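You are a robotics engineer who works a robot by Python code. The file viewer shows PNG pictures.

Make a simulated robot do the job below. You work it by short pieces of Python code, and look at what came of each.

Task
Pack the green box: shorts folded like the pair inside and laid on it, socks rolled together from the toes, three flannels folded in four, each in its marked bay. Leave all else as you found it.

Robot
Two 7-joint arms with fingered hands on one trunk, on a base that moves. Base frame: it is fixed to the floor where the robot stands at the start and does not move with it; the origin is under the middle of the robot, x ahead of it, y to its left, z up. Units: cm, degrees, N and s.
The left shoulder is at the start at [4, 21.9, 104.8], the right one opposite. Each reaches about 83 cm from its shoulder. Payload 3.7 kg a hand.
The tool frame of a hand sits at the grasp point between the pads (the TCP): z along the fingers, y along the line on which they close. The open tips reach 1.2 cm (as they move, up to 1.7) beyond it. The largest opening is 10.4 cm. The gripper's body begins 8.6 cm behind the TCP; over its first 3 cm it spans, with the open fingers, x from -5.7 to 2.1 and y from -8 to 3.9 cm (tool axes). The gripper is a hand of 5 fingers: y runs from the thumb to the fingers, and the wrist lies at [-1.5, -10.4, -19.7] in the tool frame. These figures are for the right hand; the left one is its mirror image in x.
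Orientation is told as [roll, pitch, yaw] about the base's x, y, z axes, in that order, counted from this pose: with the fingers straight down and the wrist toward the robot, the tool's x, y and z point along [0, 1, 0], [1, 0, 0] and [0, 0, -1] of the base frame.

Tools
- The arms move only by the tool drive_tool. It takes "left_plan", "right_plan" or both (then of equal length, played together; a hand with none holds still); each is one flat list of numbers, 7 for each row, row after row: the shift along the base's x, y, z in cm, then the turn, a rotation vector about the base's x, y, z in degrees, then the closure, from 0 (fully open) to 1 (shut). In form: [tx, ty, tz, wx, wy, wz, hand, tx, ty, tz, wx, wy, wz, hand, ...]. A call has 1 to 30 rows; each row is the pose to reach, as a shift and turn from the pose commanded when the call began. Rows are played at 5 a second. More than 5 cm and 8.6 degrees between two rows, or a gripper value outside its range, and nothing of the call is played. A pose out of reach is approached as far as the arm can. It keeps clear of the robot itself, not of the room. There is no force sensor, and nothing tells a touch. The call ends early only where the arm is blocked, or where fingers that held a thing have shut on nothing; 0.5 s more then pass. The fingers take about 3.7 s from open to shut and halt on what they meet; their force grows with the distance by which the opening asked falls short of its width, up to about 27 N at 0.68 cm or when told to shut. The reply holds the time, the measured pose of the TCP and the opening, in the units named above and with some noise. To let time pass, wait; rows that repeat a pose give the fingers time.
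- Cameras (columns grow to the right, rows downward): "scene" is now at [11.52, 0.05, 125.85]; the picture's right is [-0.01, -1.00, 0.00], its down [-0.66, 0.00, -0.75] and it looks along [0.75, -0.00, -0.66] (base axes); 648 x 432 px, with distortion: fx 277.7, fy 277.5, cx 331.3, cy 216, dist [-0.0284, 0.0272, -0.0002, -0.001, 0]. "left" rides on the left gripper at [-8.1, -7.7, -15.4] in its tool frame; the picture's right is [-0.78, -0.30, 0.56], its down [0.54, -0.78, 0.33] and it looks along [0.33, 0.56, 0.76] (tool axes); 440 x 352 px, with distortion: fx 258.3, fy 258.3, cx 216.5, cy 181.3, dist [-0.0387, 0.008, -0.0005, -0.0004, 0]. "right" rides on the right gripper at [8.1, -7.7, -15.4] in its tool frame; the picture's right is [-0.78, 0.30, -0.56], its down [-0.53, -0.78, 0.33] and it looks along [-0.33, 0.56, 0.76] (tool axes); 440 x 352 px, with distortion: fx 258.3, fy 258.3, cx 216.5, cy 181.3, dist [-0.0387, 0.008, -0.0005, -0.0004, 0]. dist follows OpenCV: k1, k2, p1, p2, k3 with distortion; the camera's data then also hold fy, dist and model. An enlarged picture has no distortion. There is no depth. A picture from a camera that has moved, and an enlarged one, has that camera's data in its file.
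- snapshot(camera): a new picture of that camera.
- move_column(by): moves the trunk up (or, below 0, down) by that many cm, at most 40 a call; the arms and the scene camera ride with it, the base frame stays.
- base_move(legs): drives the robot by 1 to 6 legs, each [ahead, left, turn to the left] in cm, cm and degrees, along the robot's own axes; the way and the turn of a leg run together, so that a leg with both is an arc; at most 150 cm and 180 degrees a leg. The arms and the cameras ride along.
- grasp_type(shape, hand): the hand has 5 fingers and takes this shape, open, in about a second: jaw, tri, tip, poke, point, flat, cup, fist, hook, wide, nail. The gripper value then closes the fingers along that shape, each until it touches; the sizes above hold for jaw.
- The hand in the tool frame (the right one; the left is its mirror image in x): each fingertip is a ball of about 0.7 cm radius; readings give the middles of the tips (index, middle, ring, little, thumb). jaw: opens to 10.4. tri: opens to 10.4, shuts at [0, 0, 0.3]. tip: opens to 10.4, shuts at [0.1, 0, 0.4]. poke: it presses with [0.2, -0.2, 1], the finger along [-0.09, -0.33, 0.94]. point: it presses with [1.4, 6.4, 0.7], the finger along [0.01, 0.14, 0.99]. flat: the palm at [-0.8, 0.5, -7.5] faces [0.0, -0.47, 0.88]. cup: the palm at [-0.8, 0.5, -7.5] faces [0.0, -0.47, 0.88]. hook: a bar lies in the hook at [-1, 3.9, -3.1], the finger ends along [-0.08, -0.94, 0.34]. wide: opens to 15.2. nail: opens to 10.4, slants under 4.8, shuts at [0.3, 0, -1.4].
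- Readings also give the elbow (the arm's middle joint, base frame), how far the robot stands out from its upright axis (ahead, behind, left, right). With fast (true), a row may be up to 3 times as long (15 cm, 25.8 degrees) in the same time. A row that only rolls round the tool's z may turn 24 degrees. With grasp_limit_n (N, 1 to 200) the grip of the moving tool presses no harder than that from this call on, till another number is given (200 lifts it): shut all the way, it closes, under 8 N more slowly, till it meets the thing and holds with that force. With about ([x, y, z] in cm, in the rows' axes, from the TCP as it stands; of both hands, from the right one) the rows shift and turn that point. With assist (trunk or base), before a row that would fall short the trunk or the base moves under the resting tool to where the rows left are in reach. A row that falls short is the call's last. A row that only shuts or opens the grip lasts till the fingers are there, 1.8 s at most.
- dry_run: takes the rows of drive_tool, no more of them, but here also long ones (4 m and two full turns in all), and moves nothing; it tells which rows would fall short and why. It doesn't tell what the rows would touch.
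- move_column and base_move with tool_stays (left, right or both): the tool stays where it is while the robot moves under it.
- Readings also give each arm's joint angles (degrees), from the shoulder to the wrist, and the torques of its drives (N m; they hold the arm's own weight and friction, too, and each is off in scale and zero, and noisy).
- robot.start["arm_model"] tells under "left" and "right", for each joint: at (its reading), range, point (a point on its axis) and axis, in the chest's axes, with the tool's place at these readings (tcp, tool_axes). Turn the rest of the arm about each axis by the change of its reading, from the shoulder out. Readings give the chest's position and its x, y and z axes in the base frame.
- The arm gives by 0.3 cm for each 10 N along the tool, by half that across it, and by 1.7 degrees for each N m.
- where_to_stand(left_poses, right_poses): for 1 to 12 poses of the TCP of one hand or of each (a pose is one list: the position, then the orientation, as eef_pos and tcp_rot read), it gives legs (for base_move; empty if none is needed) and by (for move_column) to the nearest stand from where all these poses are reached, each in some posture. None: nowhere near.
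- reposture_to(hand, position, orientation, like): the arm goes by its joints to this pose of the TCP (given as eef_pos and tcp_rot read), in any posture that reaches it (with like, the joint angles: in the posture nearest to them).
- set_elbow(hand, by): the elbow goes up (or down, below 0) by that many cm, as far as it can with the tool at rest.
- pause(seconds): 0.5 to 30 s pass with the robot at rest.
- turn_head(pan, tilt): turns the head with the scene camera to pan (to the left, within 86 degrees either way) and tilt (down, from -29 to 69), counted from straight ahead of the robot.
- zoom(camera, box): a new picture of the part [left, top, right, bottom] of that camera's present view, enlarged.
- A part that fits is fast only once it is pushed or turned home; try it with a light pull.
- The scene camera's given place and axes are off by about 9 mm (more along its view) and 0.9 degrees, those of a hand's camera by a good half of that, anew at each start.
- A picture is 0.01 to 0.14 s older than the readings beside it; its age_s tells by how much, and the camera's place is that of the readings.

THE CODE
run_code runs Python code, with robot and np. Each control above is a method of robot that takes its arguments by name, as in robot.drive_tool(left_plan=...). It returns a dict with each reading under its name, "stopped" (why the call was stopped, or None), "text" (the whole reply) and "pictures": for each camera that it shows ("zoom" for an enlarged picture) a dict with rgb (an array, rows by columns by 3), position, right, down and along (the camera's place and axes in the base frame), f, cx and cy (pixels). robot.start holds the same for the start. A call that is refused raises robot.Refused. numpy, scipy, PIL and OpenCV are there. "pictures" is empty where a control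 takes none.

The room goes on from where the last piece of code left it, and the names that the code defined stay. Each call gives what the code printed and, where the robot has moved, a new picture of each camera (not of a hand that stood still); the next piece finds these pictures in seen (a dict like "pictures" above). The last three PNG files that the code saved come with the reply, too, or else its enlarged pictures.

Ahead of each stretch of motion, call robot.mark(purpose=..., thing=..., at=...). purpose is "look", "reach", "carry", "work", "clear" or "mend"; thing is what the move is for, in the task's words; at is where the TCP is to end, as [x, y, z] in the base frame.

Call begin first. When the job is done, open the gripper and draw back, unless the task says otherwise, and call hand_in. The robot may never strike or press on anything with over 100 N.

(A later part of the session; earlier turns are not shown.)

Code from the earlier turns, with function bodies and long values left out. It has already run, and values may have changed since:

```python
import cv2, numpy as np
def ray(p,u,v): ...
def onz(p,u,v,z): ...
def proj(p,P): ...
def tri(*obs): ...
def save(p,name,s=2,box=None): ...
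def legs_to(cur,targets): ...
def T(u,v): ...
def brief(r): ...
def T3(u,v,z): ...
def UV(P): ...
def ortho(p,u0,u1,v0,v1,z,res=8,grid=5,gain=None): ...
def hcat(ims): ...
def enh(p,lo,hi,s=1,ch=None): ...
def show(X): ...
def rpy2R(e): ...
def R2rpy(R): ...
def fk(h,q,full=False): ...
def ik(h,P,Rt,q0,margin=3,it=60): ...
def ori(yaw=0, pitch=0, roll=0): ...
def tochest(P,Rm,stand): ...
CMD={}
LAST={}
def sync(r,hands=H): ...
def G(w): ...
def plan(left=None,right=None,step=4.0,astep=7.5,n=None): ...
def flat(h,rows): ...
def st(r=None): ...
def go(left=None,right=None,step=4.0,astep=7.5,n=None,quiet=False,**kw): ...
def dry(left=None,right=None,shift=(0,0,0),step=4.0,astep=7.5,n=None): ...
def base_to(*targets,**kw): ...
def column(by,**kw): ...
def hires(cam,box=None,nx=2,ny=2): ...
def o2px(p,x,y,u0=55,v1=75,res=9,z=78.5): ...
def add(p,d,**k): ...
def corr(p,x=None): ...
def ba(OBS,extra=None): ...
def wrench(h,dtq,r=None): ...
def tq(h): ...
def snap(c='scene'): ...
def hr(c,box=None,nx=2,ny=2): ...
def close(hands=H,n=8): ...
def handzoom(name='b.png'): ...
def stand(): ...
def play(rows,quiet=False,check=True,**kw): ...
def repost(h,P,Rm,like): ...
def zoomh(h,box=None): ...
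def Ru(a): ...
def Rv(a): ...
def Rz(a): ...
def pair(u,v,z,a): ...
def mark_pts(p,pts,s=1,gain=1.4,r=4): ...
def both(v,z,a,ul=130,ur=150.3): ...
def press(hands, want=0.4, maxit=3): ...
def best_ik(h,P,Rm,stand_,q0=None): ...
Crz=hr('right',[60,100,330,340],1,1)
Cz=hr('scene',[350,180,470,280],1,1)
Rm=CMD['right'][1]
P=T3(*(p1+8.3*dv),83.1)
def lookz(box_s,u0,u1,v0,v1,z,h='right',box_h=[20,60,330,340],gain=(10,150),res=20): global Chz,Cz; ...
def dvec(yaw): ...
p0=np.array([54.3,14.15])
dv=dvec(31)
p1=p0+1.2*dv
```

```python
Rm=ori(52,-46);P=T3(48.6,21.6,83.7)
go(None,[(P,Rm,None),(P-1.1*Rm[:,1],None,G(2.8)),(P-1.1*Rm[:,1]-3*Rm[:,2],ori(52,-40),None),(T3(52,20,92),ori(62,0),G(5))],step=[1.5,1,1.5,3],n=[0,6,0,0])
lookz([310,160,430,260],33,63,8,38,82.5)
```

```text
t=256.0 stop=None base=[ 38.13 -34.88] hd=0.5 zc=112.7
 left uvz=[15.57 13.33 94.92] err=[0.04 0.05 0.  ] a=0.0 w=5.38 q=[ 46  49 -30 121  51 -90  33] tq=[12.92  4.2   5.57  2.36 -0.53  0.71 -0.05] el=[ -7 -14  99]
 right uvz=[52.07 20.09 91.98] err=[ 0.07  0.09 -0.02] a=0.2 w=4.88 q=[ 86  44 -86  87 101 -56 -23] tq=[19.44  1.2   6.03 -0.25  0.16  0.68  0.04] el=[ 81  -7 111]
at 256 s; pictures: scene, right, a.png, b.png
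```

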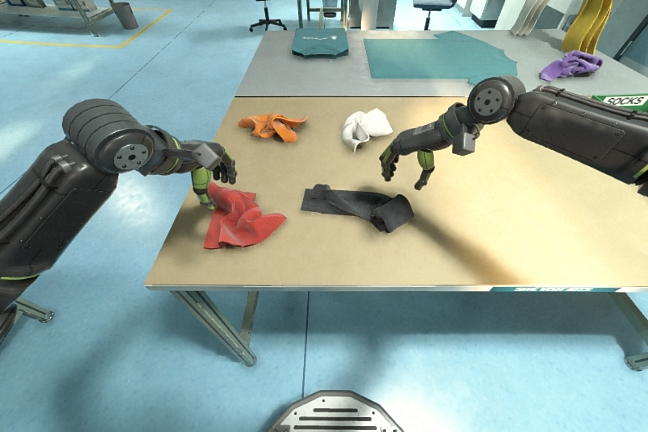

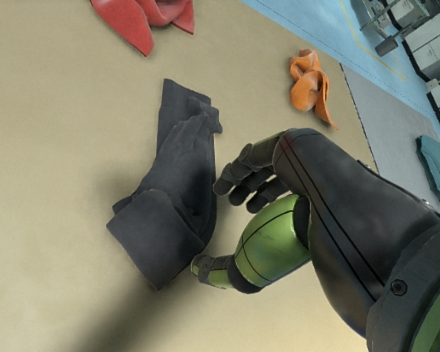

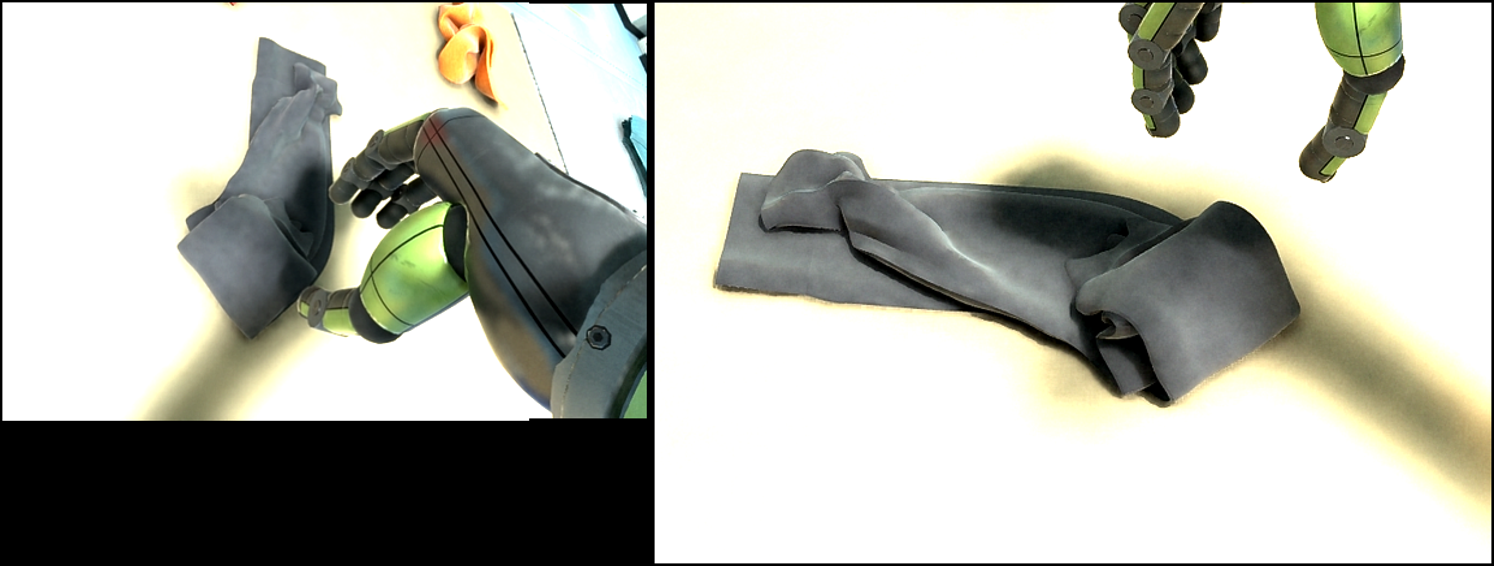

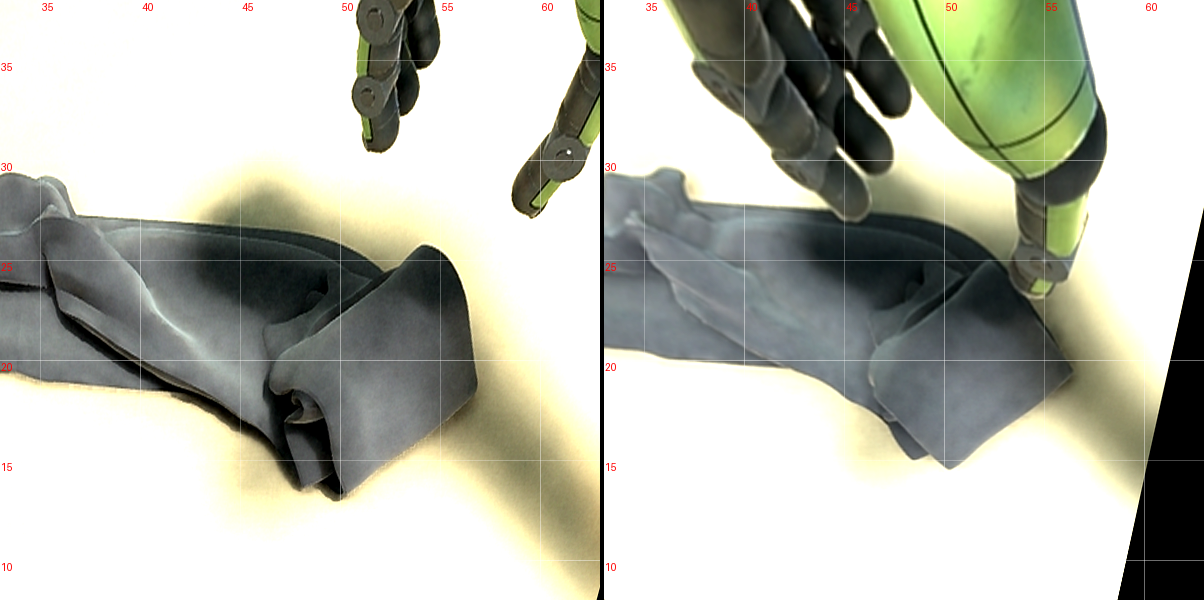

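```python
r=robot.grasp_type(shape='flat',hand='right');LAST.update({k:v for k,v in r.items() if k!='pictures'});CMD['right'][2]=0.
print(r['right_fingertips'],r['right_gripper_width'])
ft=np.array(r['right_fingertips']);pal=np.array([-0.8,0.5,-7.5]);nn=np.array([0,-.47,.88]);ff=np.array([0,.88,.47])
print((ft-pal)@nn,(ft-pal)@ff)
Cz=hr('scene',[350,90,530,210],1,1);enh(Cz,0,200,2).save('a.png')
```

```text
[[1.06, 9.33, -2.17], [-1.05, 10.36, -1.67], [-3.2, 9.5, -2.15], [-5.35, 7.05, -3.19], [4.59, 5.33, -4.52]] 9.59
[0.54 0.5  0.48 0.71 0.35] [10.28 11.42 10.43  7.79  5.65]
at 257 s; pictures: scene, right, a.png
```

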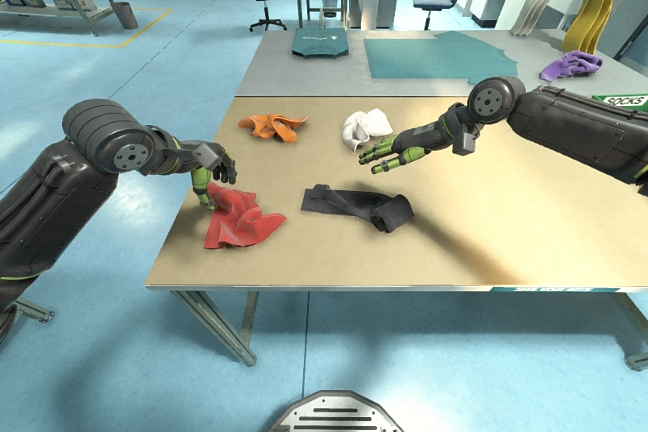

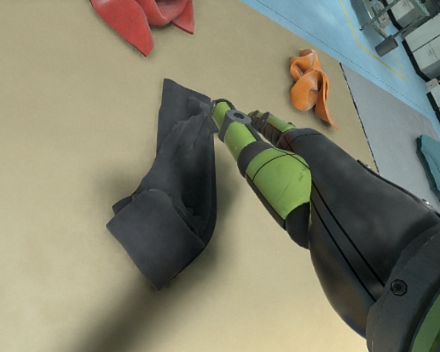

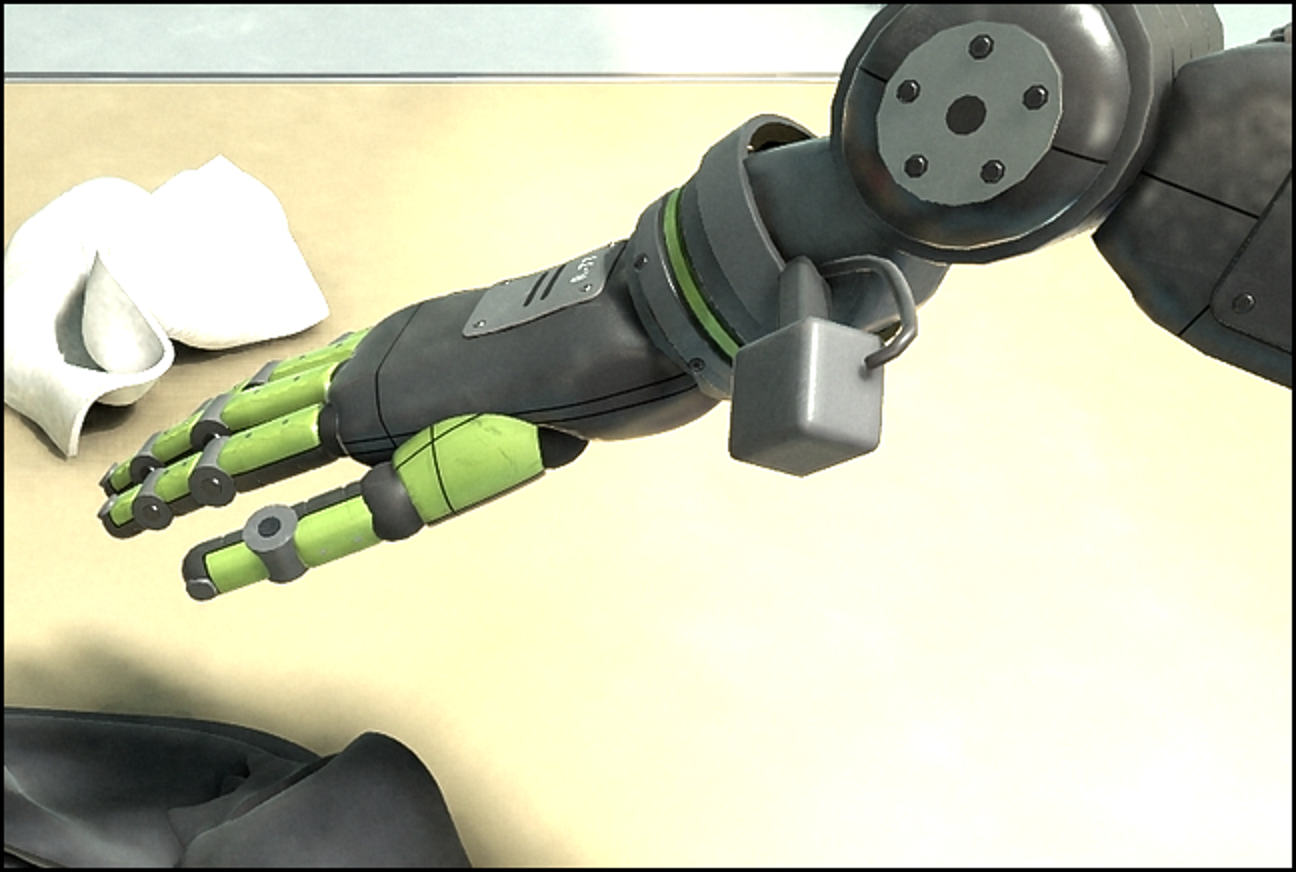

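```python
Qt=pal+9.5*ff+1.2*nn;Qt[0]=-1.05
def flatpose(u,v,z,yaw,pitch=22):
    Rm=ori(yaw,pitch);return (T3(u,v,z)-Rm@Qt,Rm,None)
def arcp(a): return 42+12*np.cos(np.radians(a)),12.5+12*np.sin(np.radians(a))
ks=[flatpose(*arcp(33),89,25),flatpose(*arcp(35),83.1,25)]+[flatpose(*arcp(a),83.0,25+(a-37)*.75) for a in (50,62,75,87)]
go(None,ks,step=[4,2,1.5,1.5,1.5,1.5],astep=7.5)
lookz([310,160,430,260],33,63,8,38,82.5,box_h=[120,40,380,260])
```

```text
t=260.8 stop=None base=[ 38.13 -34.88] hd=0.5 zc=112.5
 left uvz=[15.52 13.33 94.9 ] err=[-0.01  0.05 -0.02] a=0.0 w=5.38 q=[ 46  49 -30 121  51 -90  33] tq=[13.01  3.55  5.61  2.49 -0.45  0.8  -0.08] el=[ -7 -14  99]
 right uvz=[48.41 20.38 78.08] err=[0.1  0.04 0.02] a=0.2 w=0.00 q=[  90   37 -131   81   31   19   55] tq=[20.01 -0.02  5.02 -1.24  0.24  0.68  0.  ] el=[ 78  -4 111]
at 261 s; pictures: scene, right, a.png, b.png
```

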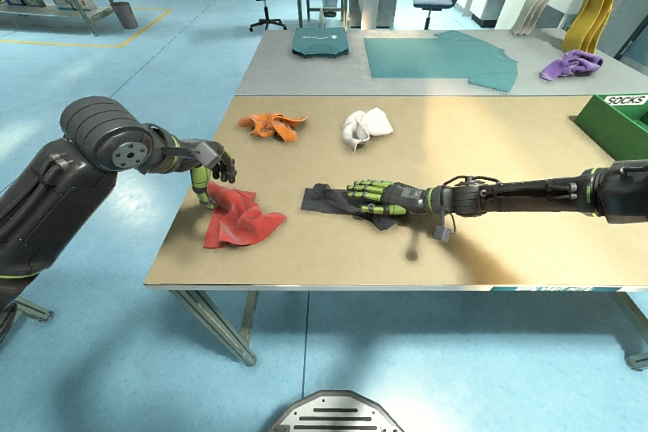

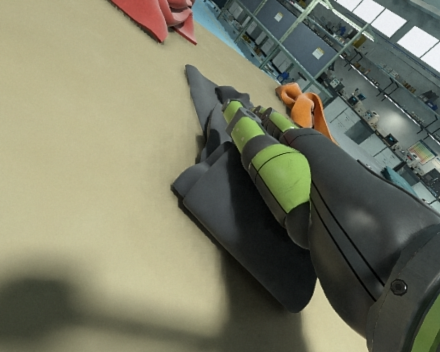

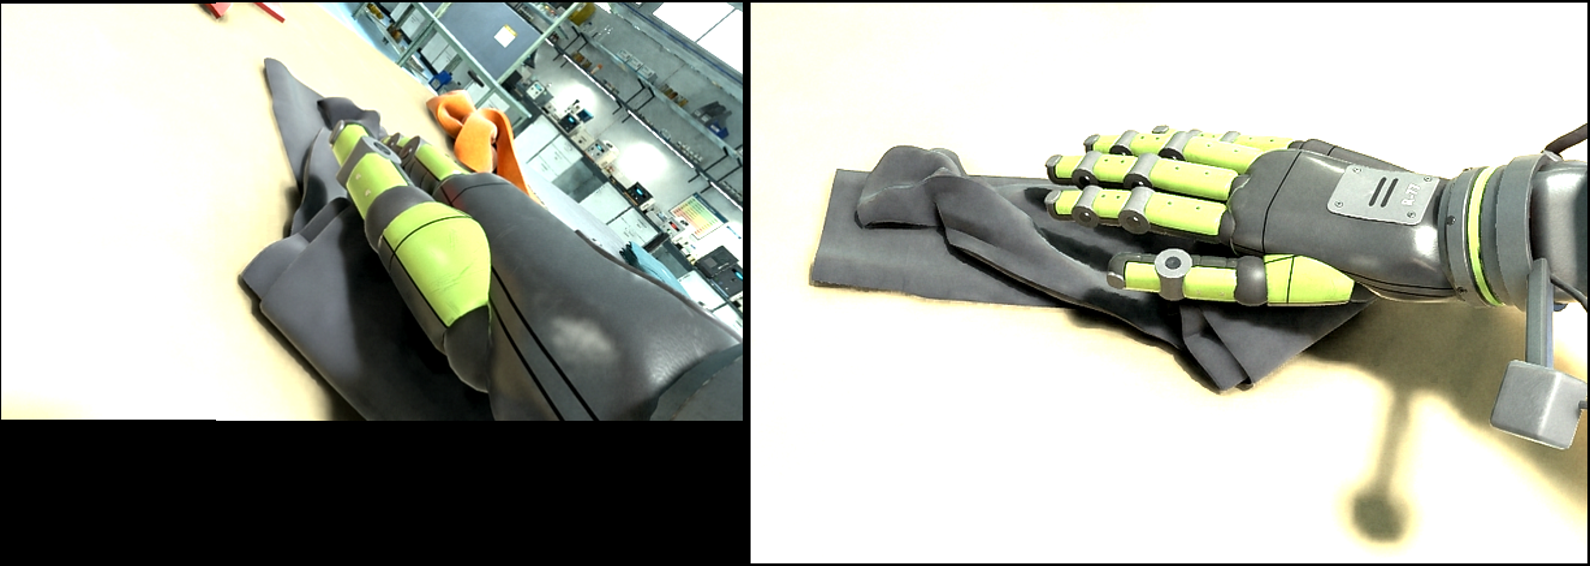

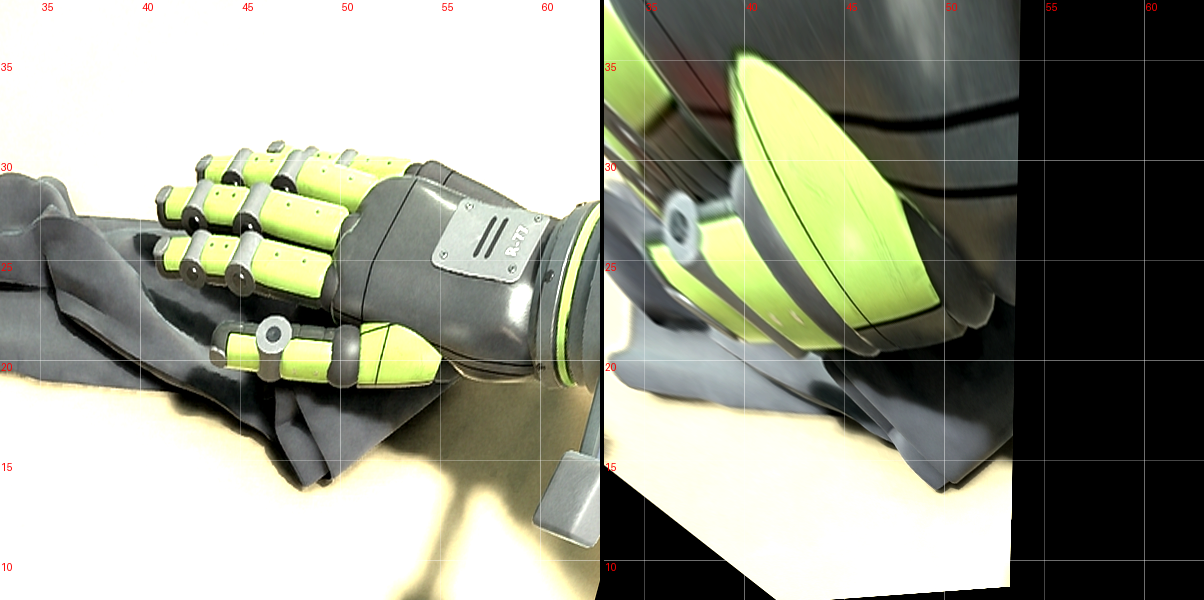

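```python
robot.mark(purpose='clear',thing='socks',at=list(T3(56,18,92)))
go(None,[flatpose(43,24.5,88,62,18),(T3(56,18,92),ori(55,8),None)],step=3)
lookz([310,160,430,260],33,63,8,38,82,box_h=[40,60,300,330])
```

```text
t=263.0 stop=None base=[ 38.13 -34.88] hd=0.5 zc=112.7
 left uvz=[15.55 13.36 94.89] err=[ 0.02  0.08 -0.03] a=0.0 w=5.38 q=[ 46  49 -30 121  51 -90  33] tq=[13.2   3.67  5.73  2.14 -0.48  0.67 -0.03] el=[ -7 -14  99]
 right uvz=[56.11 18.1  91.97] err=[ 0.11  0.1  -0.03] a=0.3 w=0.00 q=[ 125   43 -147   98  -20   20  122] tq=[17.17 -3.04  4.67 -3.37  0.4  -0.43 -0.04] el=[ 81 -10 125]
at 263 s; pictures: scene, right, a.png, b.png
```

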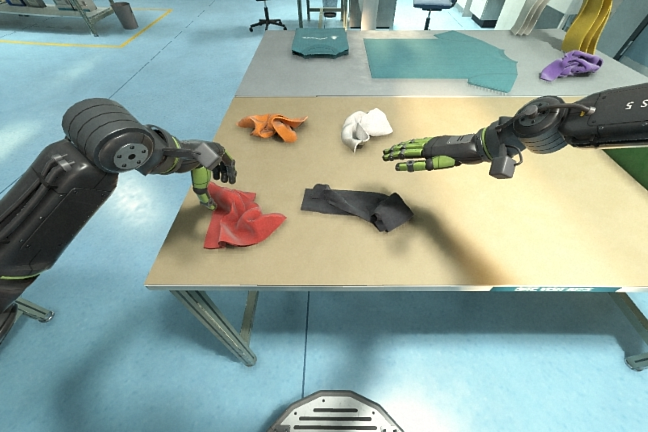

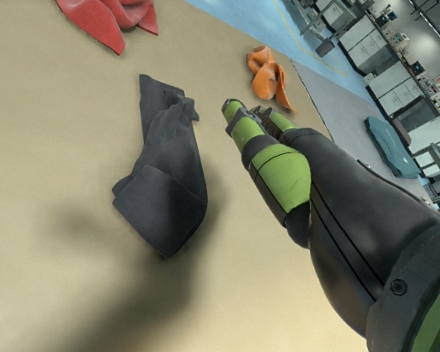

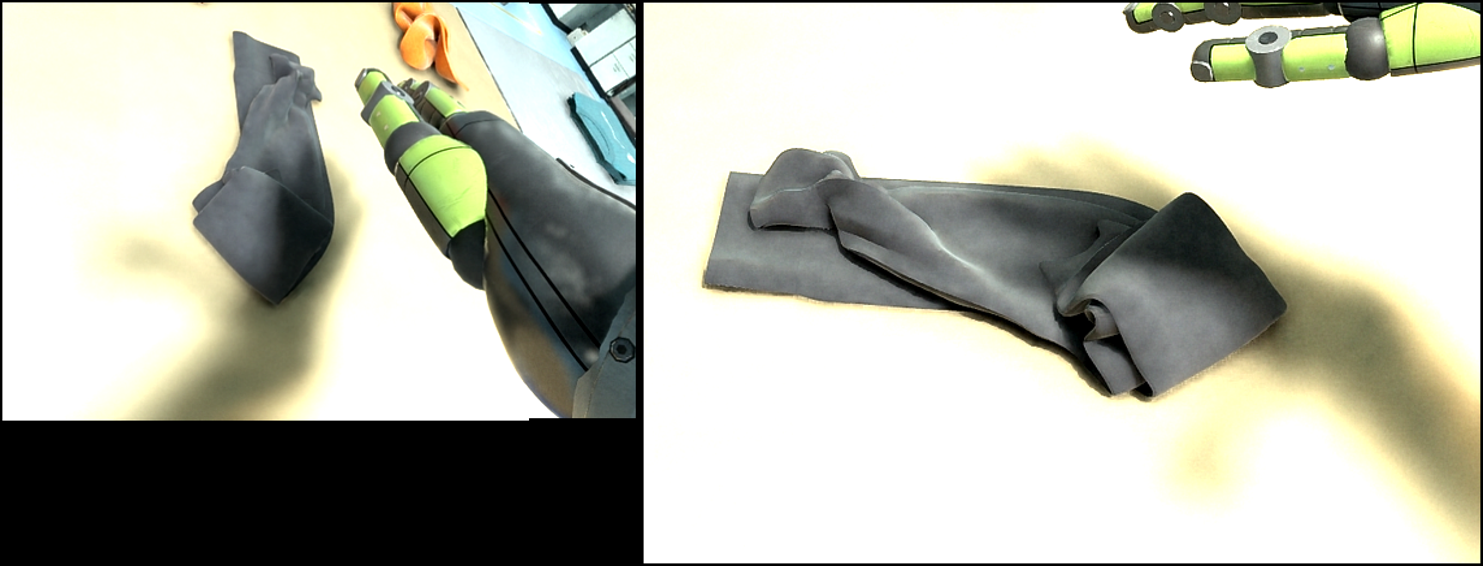

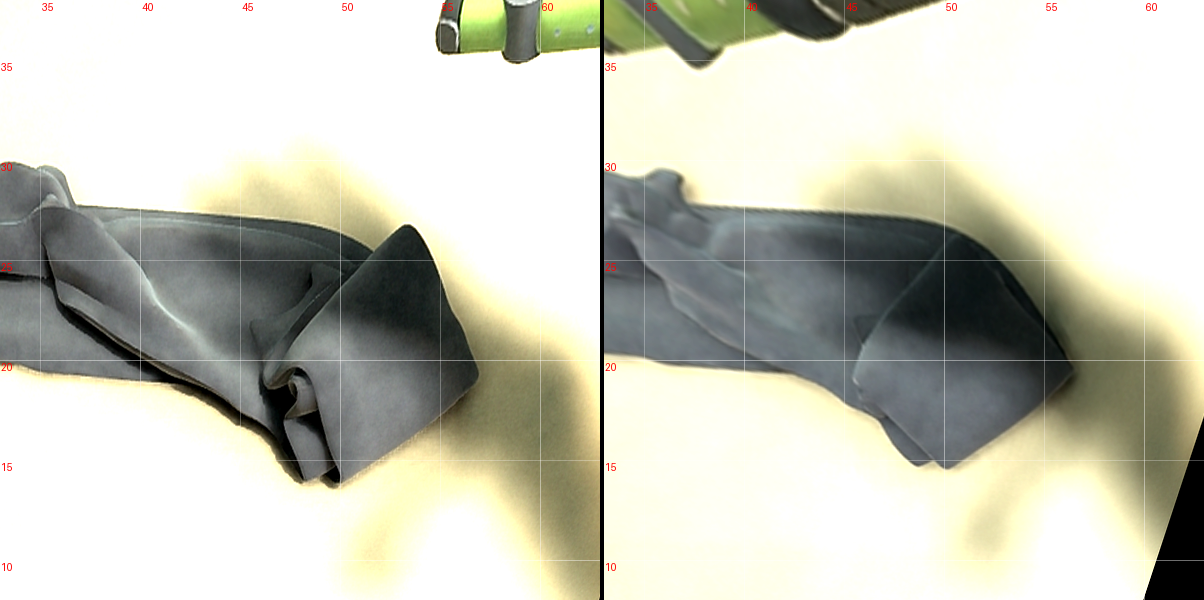

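```python
def swivel(h,P,Rm,stand_,n=40):
    rng=np.random.default_rng(0);out=[]
    for i in range(n):
        q0=[rng.uniform(0,120),rng.uniform(0,80),rng.uniform(-130,0),90,rng.uniform(-100,120),rng.uniform(-100,-10),rng.uniform(-60,120)]
        q,e=ik(h,*tochest(P,Rm,stand_),q0,margin=2,it=80)
        if e<0.1: out.append(np.r_[fk(h,q,True)[2][3][2]+stand_[3],q])
    out=np.array(sorted(out,key=lambda x:x[0]));return out
o=swivel('right',CMD['right'][0],CMD['right'][1],stand());print(np.round(o[::4]))
for sd in [(30,-27,0,112.7),(28,-29,0,115),(26,-26,0,115)]:
    out=[]
    for P,Rm in [(T3(52,18.5,82),ori(37,12)),(T3(48,22,87),ori(63,-20)),(T3(43.3,23.3,84),ori(89,-45)),(T3(48,23.3,82),ori(90,12)),(T3(36,24,84),ori(90,-45)),(T3(29,24,84),ori(90,-45))]:
        q,e=best_ik('right',P,Rm,sd);out.append('%.1f(j6 %d,j4 %d)'%(e,q[5],q[3]))
    print(sd,out)
```

```text
[[  90.   40.    1.   13.   98.   36. -113.  -45.]
 [  95.   43.   35.  -22.   98.   70.  -83.  -23.]
 [  98.   47.   42.  -31.   98.   76.  -75.  -20.]
 [ 103.   58.   51.  -50.   98.   85.  -63.  -18.]
 [ 107.   70.   55.  -67.   98.   92.  -54.  -18.]
 [ 109.   77.   56.  -78.   98.   96.  -49.  -18.]
 [ 113.   90.   57.  -95.   98.  103.  -42.  -20.]
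 [ 116.  102.   55. -111.   98.  112.  -35.  -24.]
 [ 119.  111.   53. -124.   98.  122.  -29.  -29.]
 [ 128.  -50.  145.   21.   98.   14.   19.   94.]]
(30, -27, 0, 112.7) ['0.0(j6 -33,j4 117)', '0.0(j6 -83,j4 92)', '0.0(j6 -96,j4 74)', '0.0(j6 -71,j4 74)', '0.0(j6 -96,j4 63)', '0.0(j6 -94,j4 47)']
(28, -29, 0, 115) ['0.0(j6 -28,j4 109)', '0.0(j6 -80,j4 85)', '0.0(j6 -93,j4 68)', '0.0(j6 -73,j4 64)', '0.0(j6 -92,j4 57)', '0.0(j6 -91,j4 41)']
(26, -26, 0, 115) ['0.0(j6 -24,j4 113)', '0.0(j6 -79,j4 93)', '0.0(j6 -94,j4 79)', '0.0(j6 -72,j4 72)', '0.0(j6 -94,j4 70)', '0.0(j6 -94,j4 59)']
at 263 s; pictures: none, as the robot has not moved
```

```python
def shape(h,s):
    r=robot.grasp_type(shape=s,hand=h);LAST.update({k:v for k,v in r.items() if k!='pictures'});CMD[h][2]=0.;return r
robot.mark(purpose='reach',thing='socks',at=list(T3(51.8,18,82)))
base_to((31,-28,0));shape('right','jaw')
dv=dvec(38);p0=np.array([53.3,17.1])+1.7*dv-0.6*np.array([dv[1],-dv[0]])
q,e=ik('right',*tochest(T3(*p0,92),ori(38,5),stand()),[70,60,-70,115,70,-55,20]);print(q,e)
repost('right',T3(*p0,92),ori(38,5),q);st()
lookz([340,180,460,280],33,63,8,38,82,box_h=[40,60,300,330])
```

```text
[ 69.44  66.37 -69.63 118.99  73.33 -54.32  15.37] 0.007738695526508838
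t=268.8 stop=None base=[ 31.41 -28.25] hd=-0.4 zc=112.7
 left uvz=[ 9.09 20.3  94.94] err=[ 0.07  0.01 -0.01] a=0.0 w=5.38 q=[ 46  49 -30 121  51 -90  33] tq=[12.77  3.64  5.55  2.21 -0.5   0.7  -0.03] el=[-14  -7  99]
 right uvz=[51.79 18.01 91.97] err=[ 0.01 -0.06 -0.03] a=0.3 w=10.14 q=[ 67  66 -67 119  73 -55  15] tq=[13.67  2.93  5.37 -0.11 -0.25  0.64  0.01] el=[ 82 -11 108]
at 269 s; pictures: scene, right, left, a.png, b.png
```

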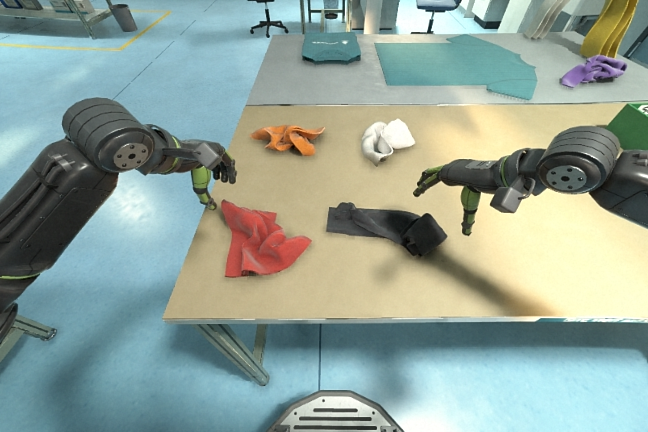

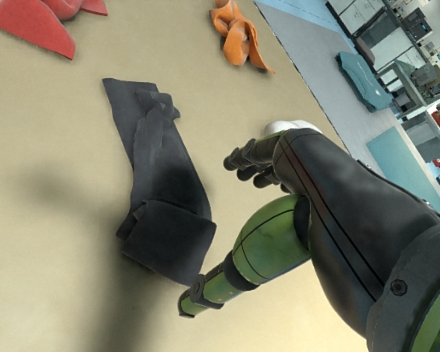

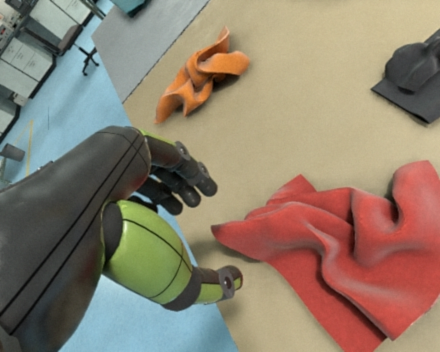

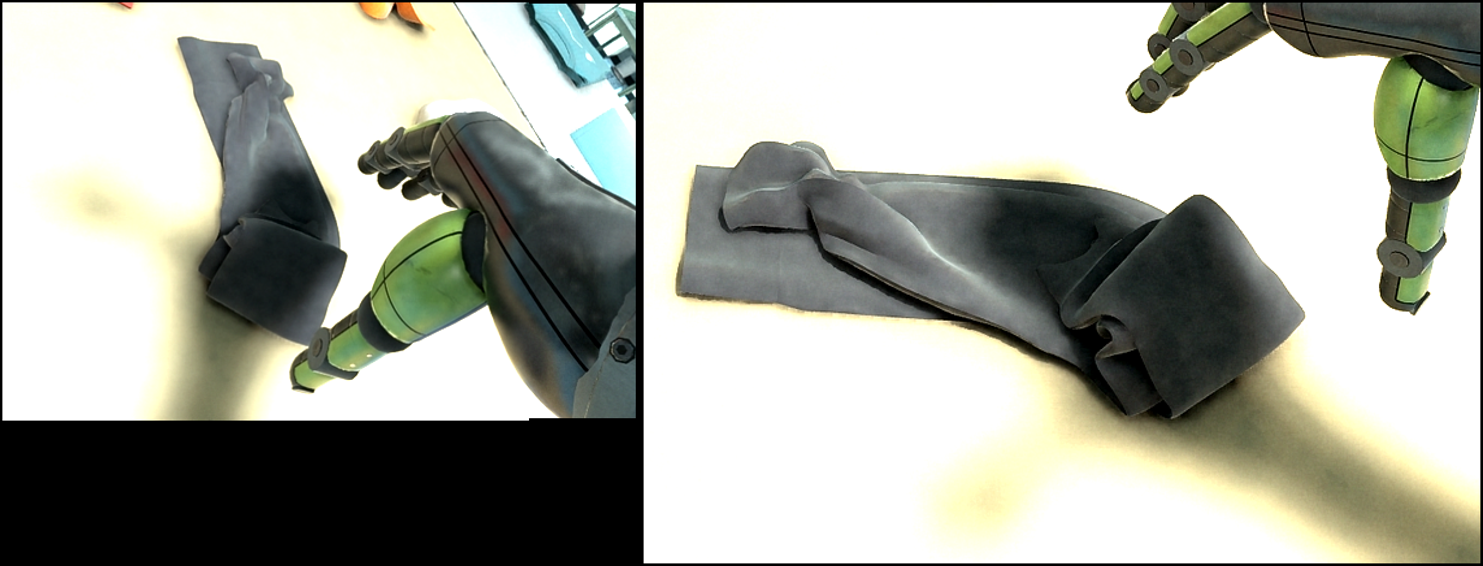

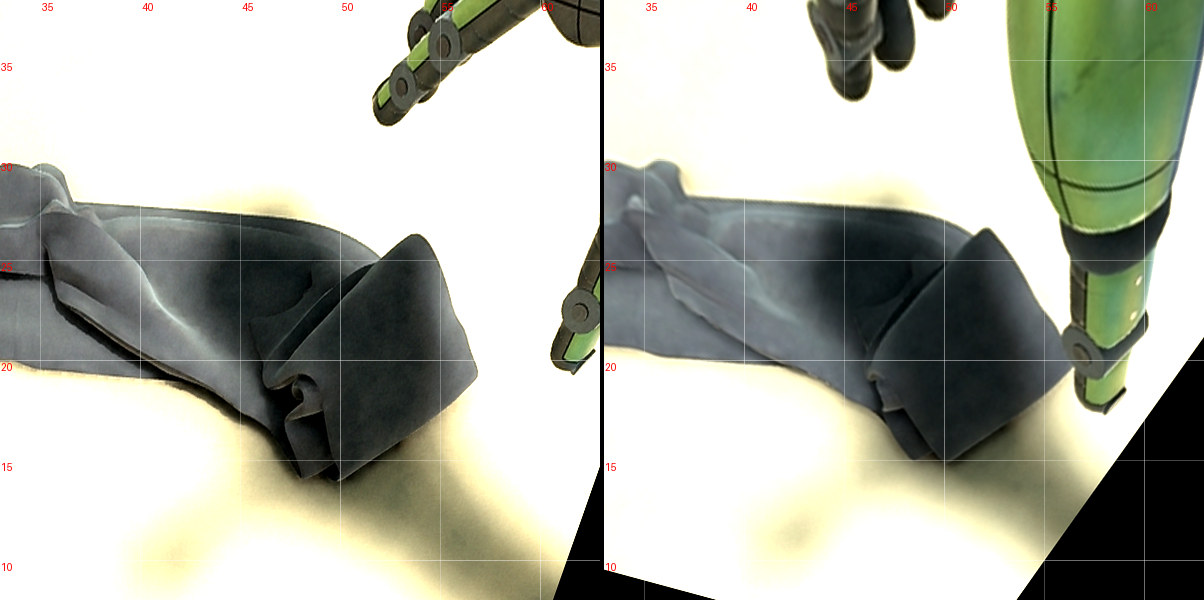

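```python
dv=dvec(36);p0=np.array([53.25,17.15])+1.7*dv-0.5*np.array([dv[1],-dv[0]])
go(None,[(T3(*(p0-0.6*dv),85.3),ori(36,14),G(3.8)),(T3(*p0,81.8),None,None)],step=[4,1.2],n=[11,0])
robot.mark(purpose='work',thing='socks',at=list(T3(43.3,23.3,84)))
p1=p0+1.3*dv
go(None,[(T3(*p1,81.75),None,1.0),(None,None,1.0)],n=[7,2])
if LAST['right_gripper_width']>0.3:
    go(None,[(T3(50.6,20,85),ori(44,-2),None),(T3(47.8,22,87),ori(63,-22),None),(T3(44.8,23.3,86),ori(80,-40),None),(T3(43,23.5,84.3),ori(88,-52),None)],step=1.5,astep=7.5)
lookz([320,170,440,270],28,58,8,38,83,box_h=[40,60,300,330])
```

```text
t=272.0 stop=None base=[ 31.41 -28.25] hd=-0.4 zc=112.7
 left uvz=[ 9.07 20.23 94.97] err=[ 0.05 -0.06  0.02] a=0.0 w=5.38 q=[ 46  49 -30 121  51 -90  33] tq=[13.31  3.12  5.62  1.87 -0.56  0.75 -0.07] el=[-14  -7  99]
 right uvz=[51.88 18.13 82.16] err=[ 0.03 -0.1   0.36] a=0.2 w=3.86 q=[ 49  68 -70 117  50 -31  23] tq=[ 8.14  4.5   2.81  0.58 -0.03  0.03 -0.07] el=[ 82 -14 104]
t=274.6 stop=None base=[ 31.41 -28.25] hd=-0.4 zc=112.7
 left uvz=[ 9.07 20.24 94.96] err=[ 0.05 -0.05  0.01] a=0.0 w=5.38 q=[ 46  49 -31 121  51 -90  33] tq=[13.1   3.65  5.77  2.15 -0.49  0.66 -0.03] el=[-14  -7  99]
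 right uvz=[51.1  19.25 82.04] err=[ 0.02 -0.03  0.29] a=0.3 w=1.01 q=[ 50  66 -70 115  51 -32  23] tq=[ 9.26  4.69  3.31  0.62 -0.18  0.14 -0.06] el=[ 81 -13 104]
t=278.0 stop=None base=[ 31.4  -28.25] hd=-0.4 zc=112.6
 left uvz=[ 8.92 20.28 94.9 ] err=[-0.1  -0.01 -0.05] a=0.1 w=5.38 q=[ 46  49 -30 121  51 -90  33] tq=[13.8   3.18  5.16  2.29 -0.53  0.56  0.  ] el=[-14  -7  99]
 right uvz=[42.94 23.43 84.38] err=[-0.06 -0.07  0.08] a=0.3 w=0.47 q=[ 83  10 -94  65  78 -95 -32] tq=[20.07  0.41  4.64 -0.17 -0.22 -0.12 -0.03] el=[ 57   7 109]
at 278 s; pictures: scene, right, a.png, b.png
```

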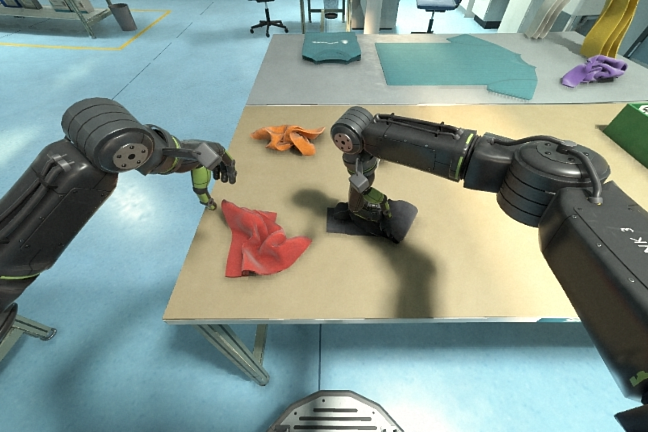

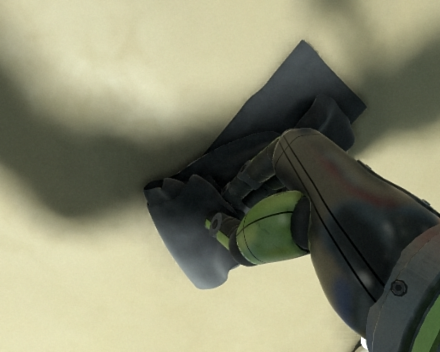

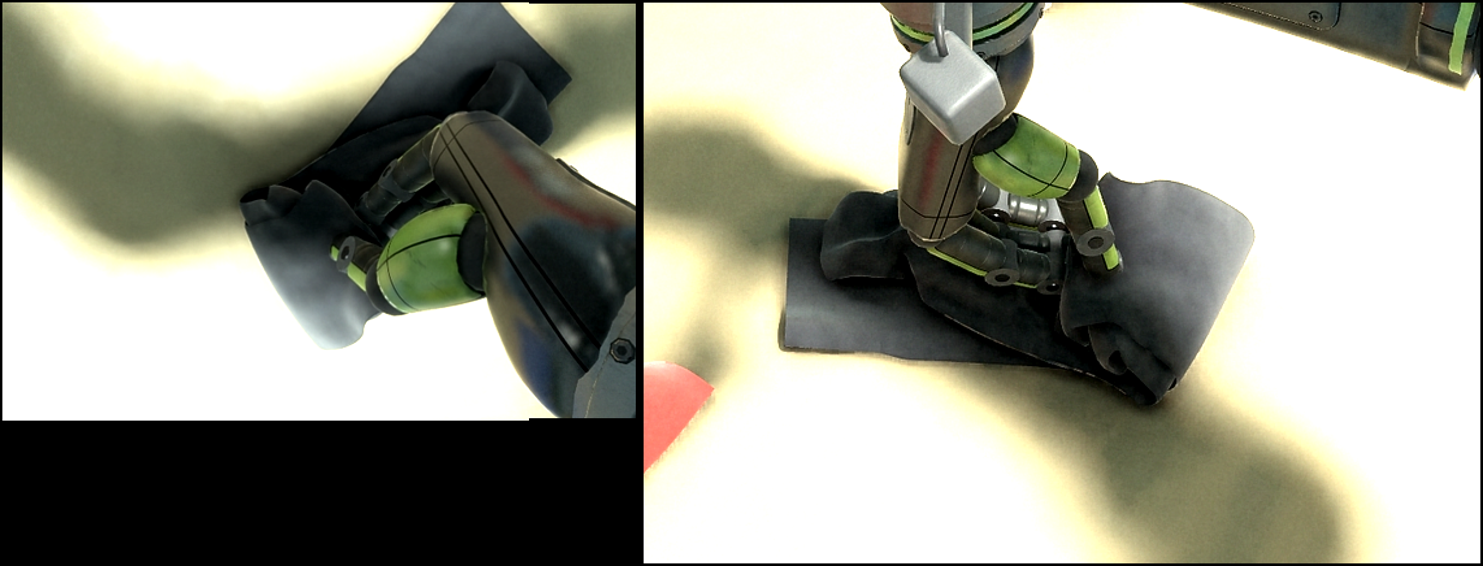

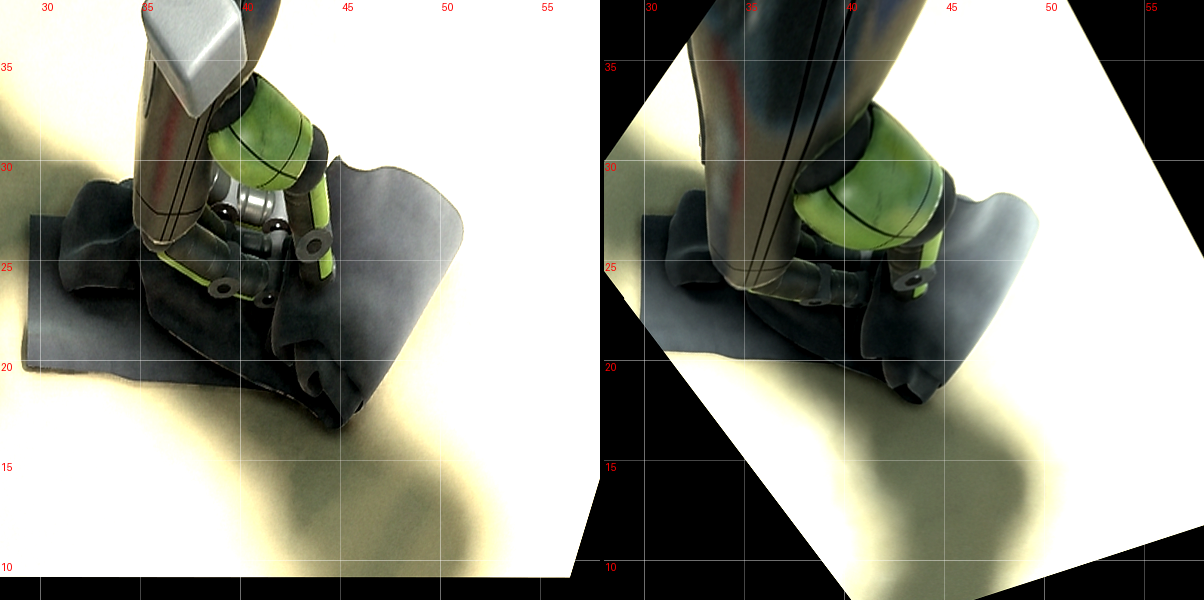

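```python
Rm=CMD['right'][1];P=T3(42.2,23.5,83.3)
go(None,[(P,Rm,None),(P-1.0*Rm[:,1],None,G(2.8)),(P-1.0*Rm[:,1]-2.5*Rm[:,2],None,None),(T3(41,23.5,89),ori(85,-30),G(4)),(T3(47,22,90),ori(72,8),None)],step=[1.5,1,1.5,3,3],n=[0,6,0,0,0],astep=8.3)
lookz([320,170,440,270],26,56,8,38,82.5,box_h=[40,60,300,330])
```

```text
t=282.2 stop=None base=[ 31.41 -28.25] hd=-0.4 zc=112.6
 left uvz=[ 9.03 20.3  94.94] err=[ 0.01  0.01 -0.01] a=0.0 w=5.38 q=[ 46  49 -30 121  51 -90  33] tq=[13.72  3.38  5.36  2.28 -0.55  0.68 -0.04] el=[-14  -7  99]
 right uvz=[47.02 21.96 90.  ] err=[ 0.02 -0.04  0.  ] a=0.3 w=4.02 q=[ 65  51 -63  95 101 -61 -38] tq=[16.03  2.64  5.91  0.59  0.55  0.68 -0.07] el=[ 77  -5 104]
at 282 s; pictures: scene, right, a.png, b.png
```

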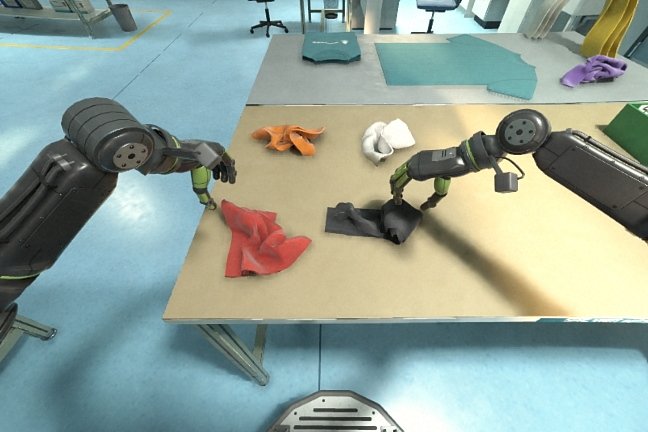

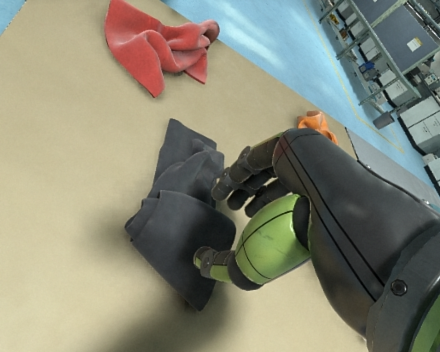

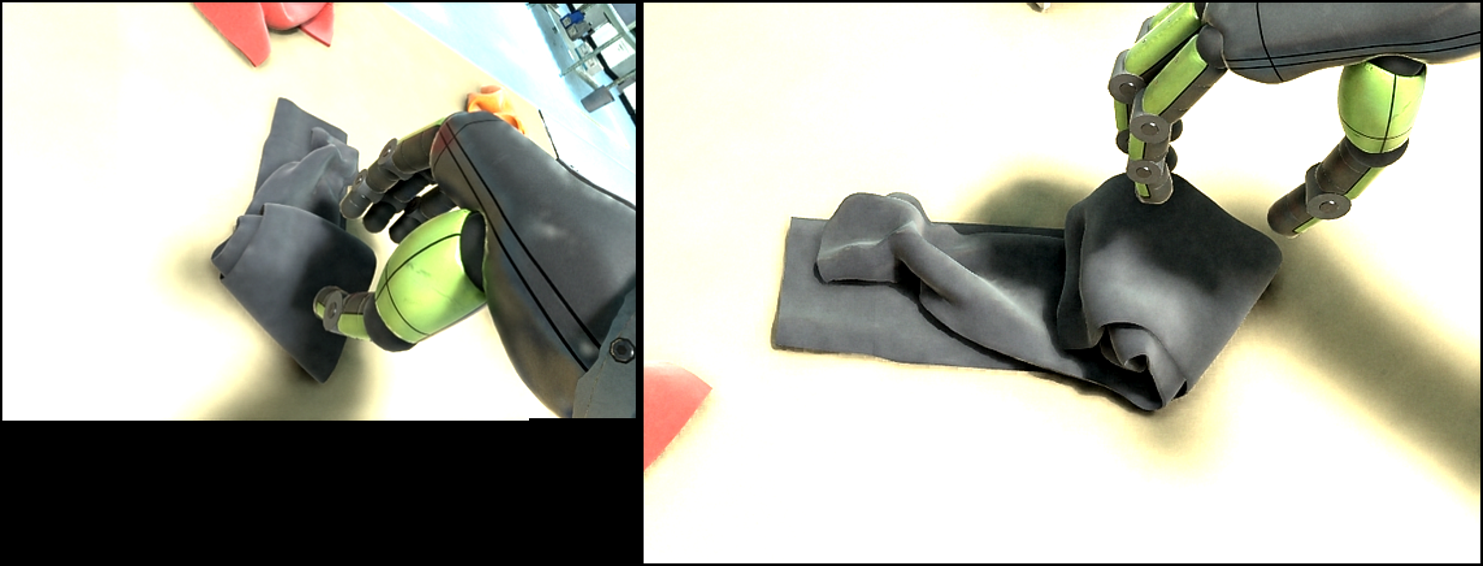

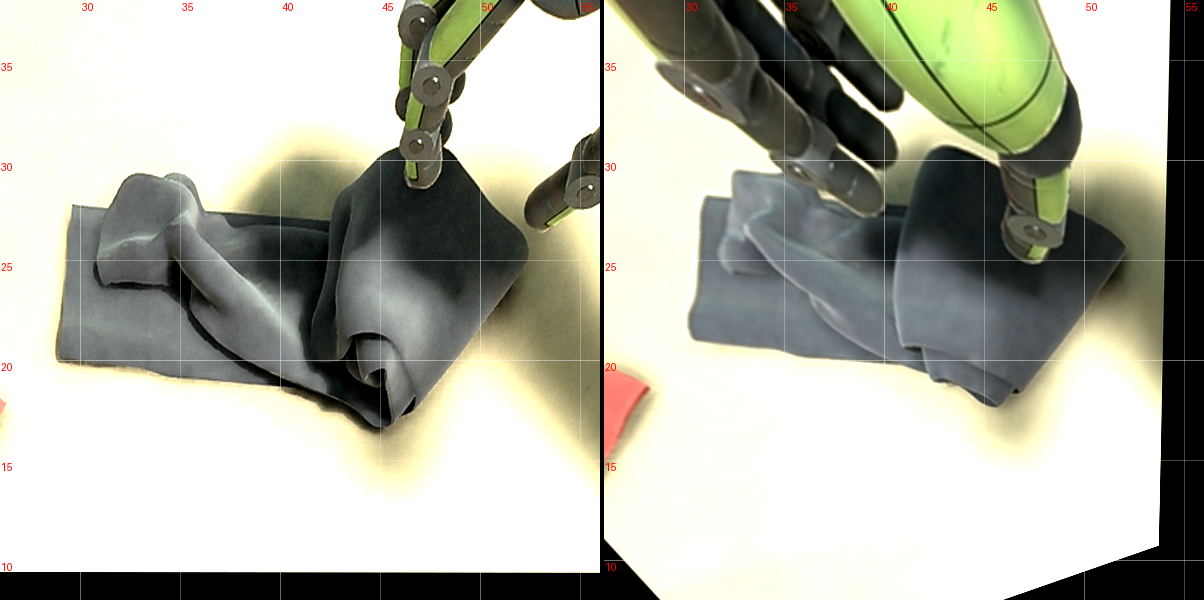

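```python
dv=dvec(56);p0=np.array([49.3,21.9])+1.7*dv-0.5*np.array([dv[1],-dv[0]])
go([(T3(28,21,91),ori(-45,-10),G(8)),(T3(32.6,22.7,87),ori(-50,-12),None)],[(T3(*(p0-0.8*dv),85.8),ori(56,14),G(3.8)),(T3(*p0,81.85),None,None)],step=[4,1.3],astep=8.3)
p1=p0+1.3*dv
go([(T3(32.6,22.7,83.6),None,None),(None,None,None)],[(T3(*p1,81.8),None,1.0),(None,None,1.0)],n=[7,2])
robot.mark(purpose='mend',thing='socks',at=list(T3(26.8,18.4,83.4)))
go([(T3(30,20.8,83.45),None,None),(T3(26.8,18.4,83.35),None,None),(T3(25,17,89),None,None),(T3(12,14,96),ori(-25,0),None)],None,step=[1.3,1.3,3,4])
lookz([310,170,430,270],24,54,8,38,81.3,box_h=[40,60,300,330])
```

```text
t=285.2 stop=None base=[ 31.41 -28.25] hd=-0.4 zc=112.8
 left uvz=[32.67 22.73 86.97] err=[ 0.07  0.03 -0.03] a=0.1 w=7.92 q=[ 60  12 -54  86  53 -88   7] tq=[17.66 -1.42  5.54  3.54 -0.03  0.66 -0.05] el=[ 5  4 98]
 right uvz=[47.73 22.41 82.19] err=[ 0.12 -0.03  0.34] a=0.4 w=3.78 q=[ 53  55 -66 100  89 -38 -26] tq=[11.11  3.91  3.61  1.11 -0.03  0.04 -0.04] el=[ 78  -8 102]
t=287.5 stop=None base=[ 31.41 -28.25] hd=-0.4 zc=112.8
 left uvz=[32.64 22.71 83.56] err=[ 0.04  0.01 -0.04] a=0.2 w=7.92 q=[ 57  12 -56  85  50 -84   6] tq=[17.56 -1.83  5.14  3.62 -0.08  0.49 -0.04] el=[ 4  3 97]
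 right uvz=[46.67 23.12 82.27] err=[ 0.14 -0.04  0.47] a=0.4 w=0.94 q=[ 53  53 -66  98  87 -38 -25] tq=[10.21  3.33  2.49  0.23 -0.27 -0.2  -0.01] el=[ 77  -7 101]
t=291.1 stop=None base=[ 31.41 -28.25] hd=-0.4 zc=112.8
 left uvz=[11.91 14.   96.06] err=[-0.09  0.    0.06] a=0.2 w=7.92 q=[ 46  51 -29 130  61 -93  30] tq=[11.7   3.47  5.23  1.17 -0.54  0.72 -0.02] el=[-15  -8 100]
 right uvz=[46.52 23.09 82.25] err=[-0.02 -0.07  0.45] a=0.5 w=0.70 q=[ 53  53 -66  98  88 -38 -25] tq=[11.15  4.09  2.49  0.4  -0.43 -0.21  0.  ] el=[ 77  -7 101]
at 291 s; pictures: scene, right, left, a.png, b.png
```

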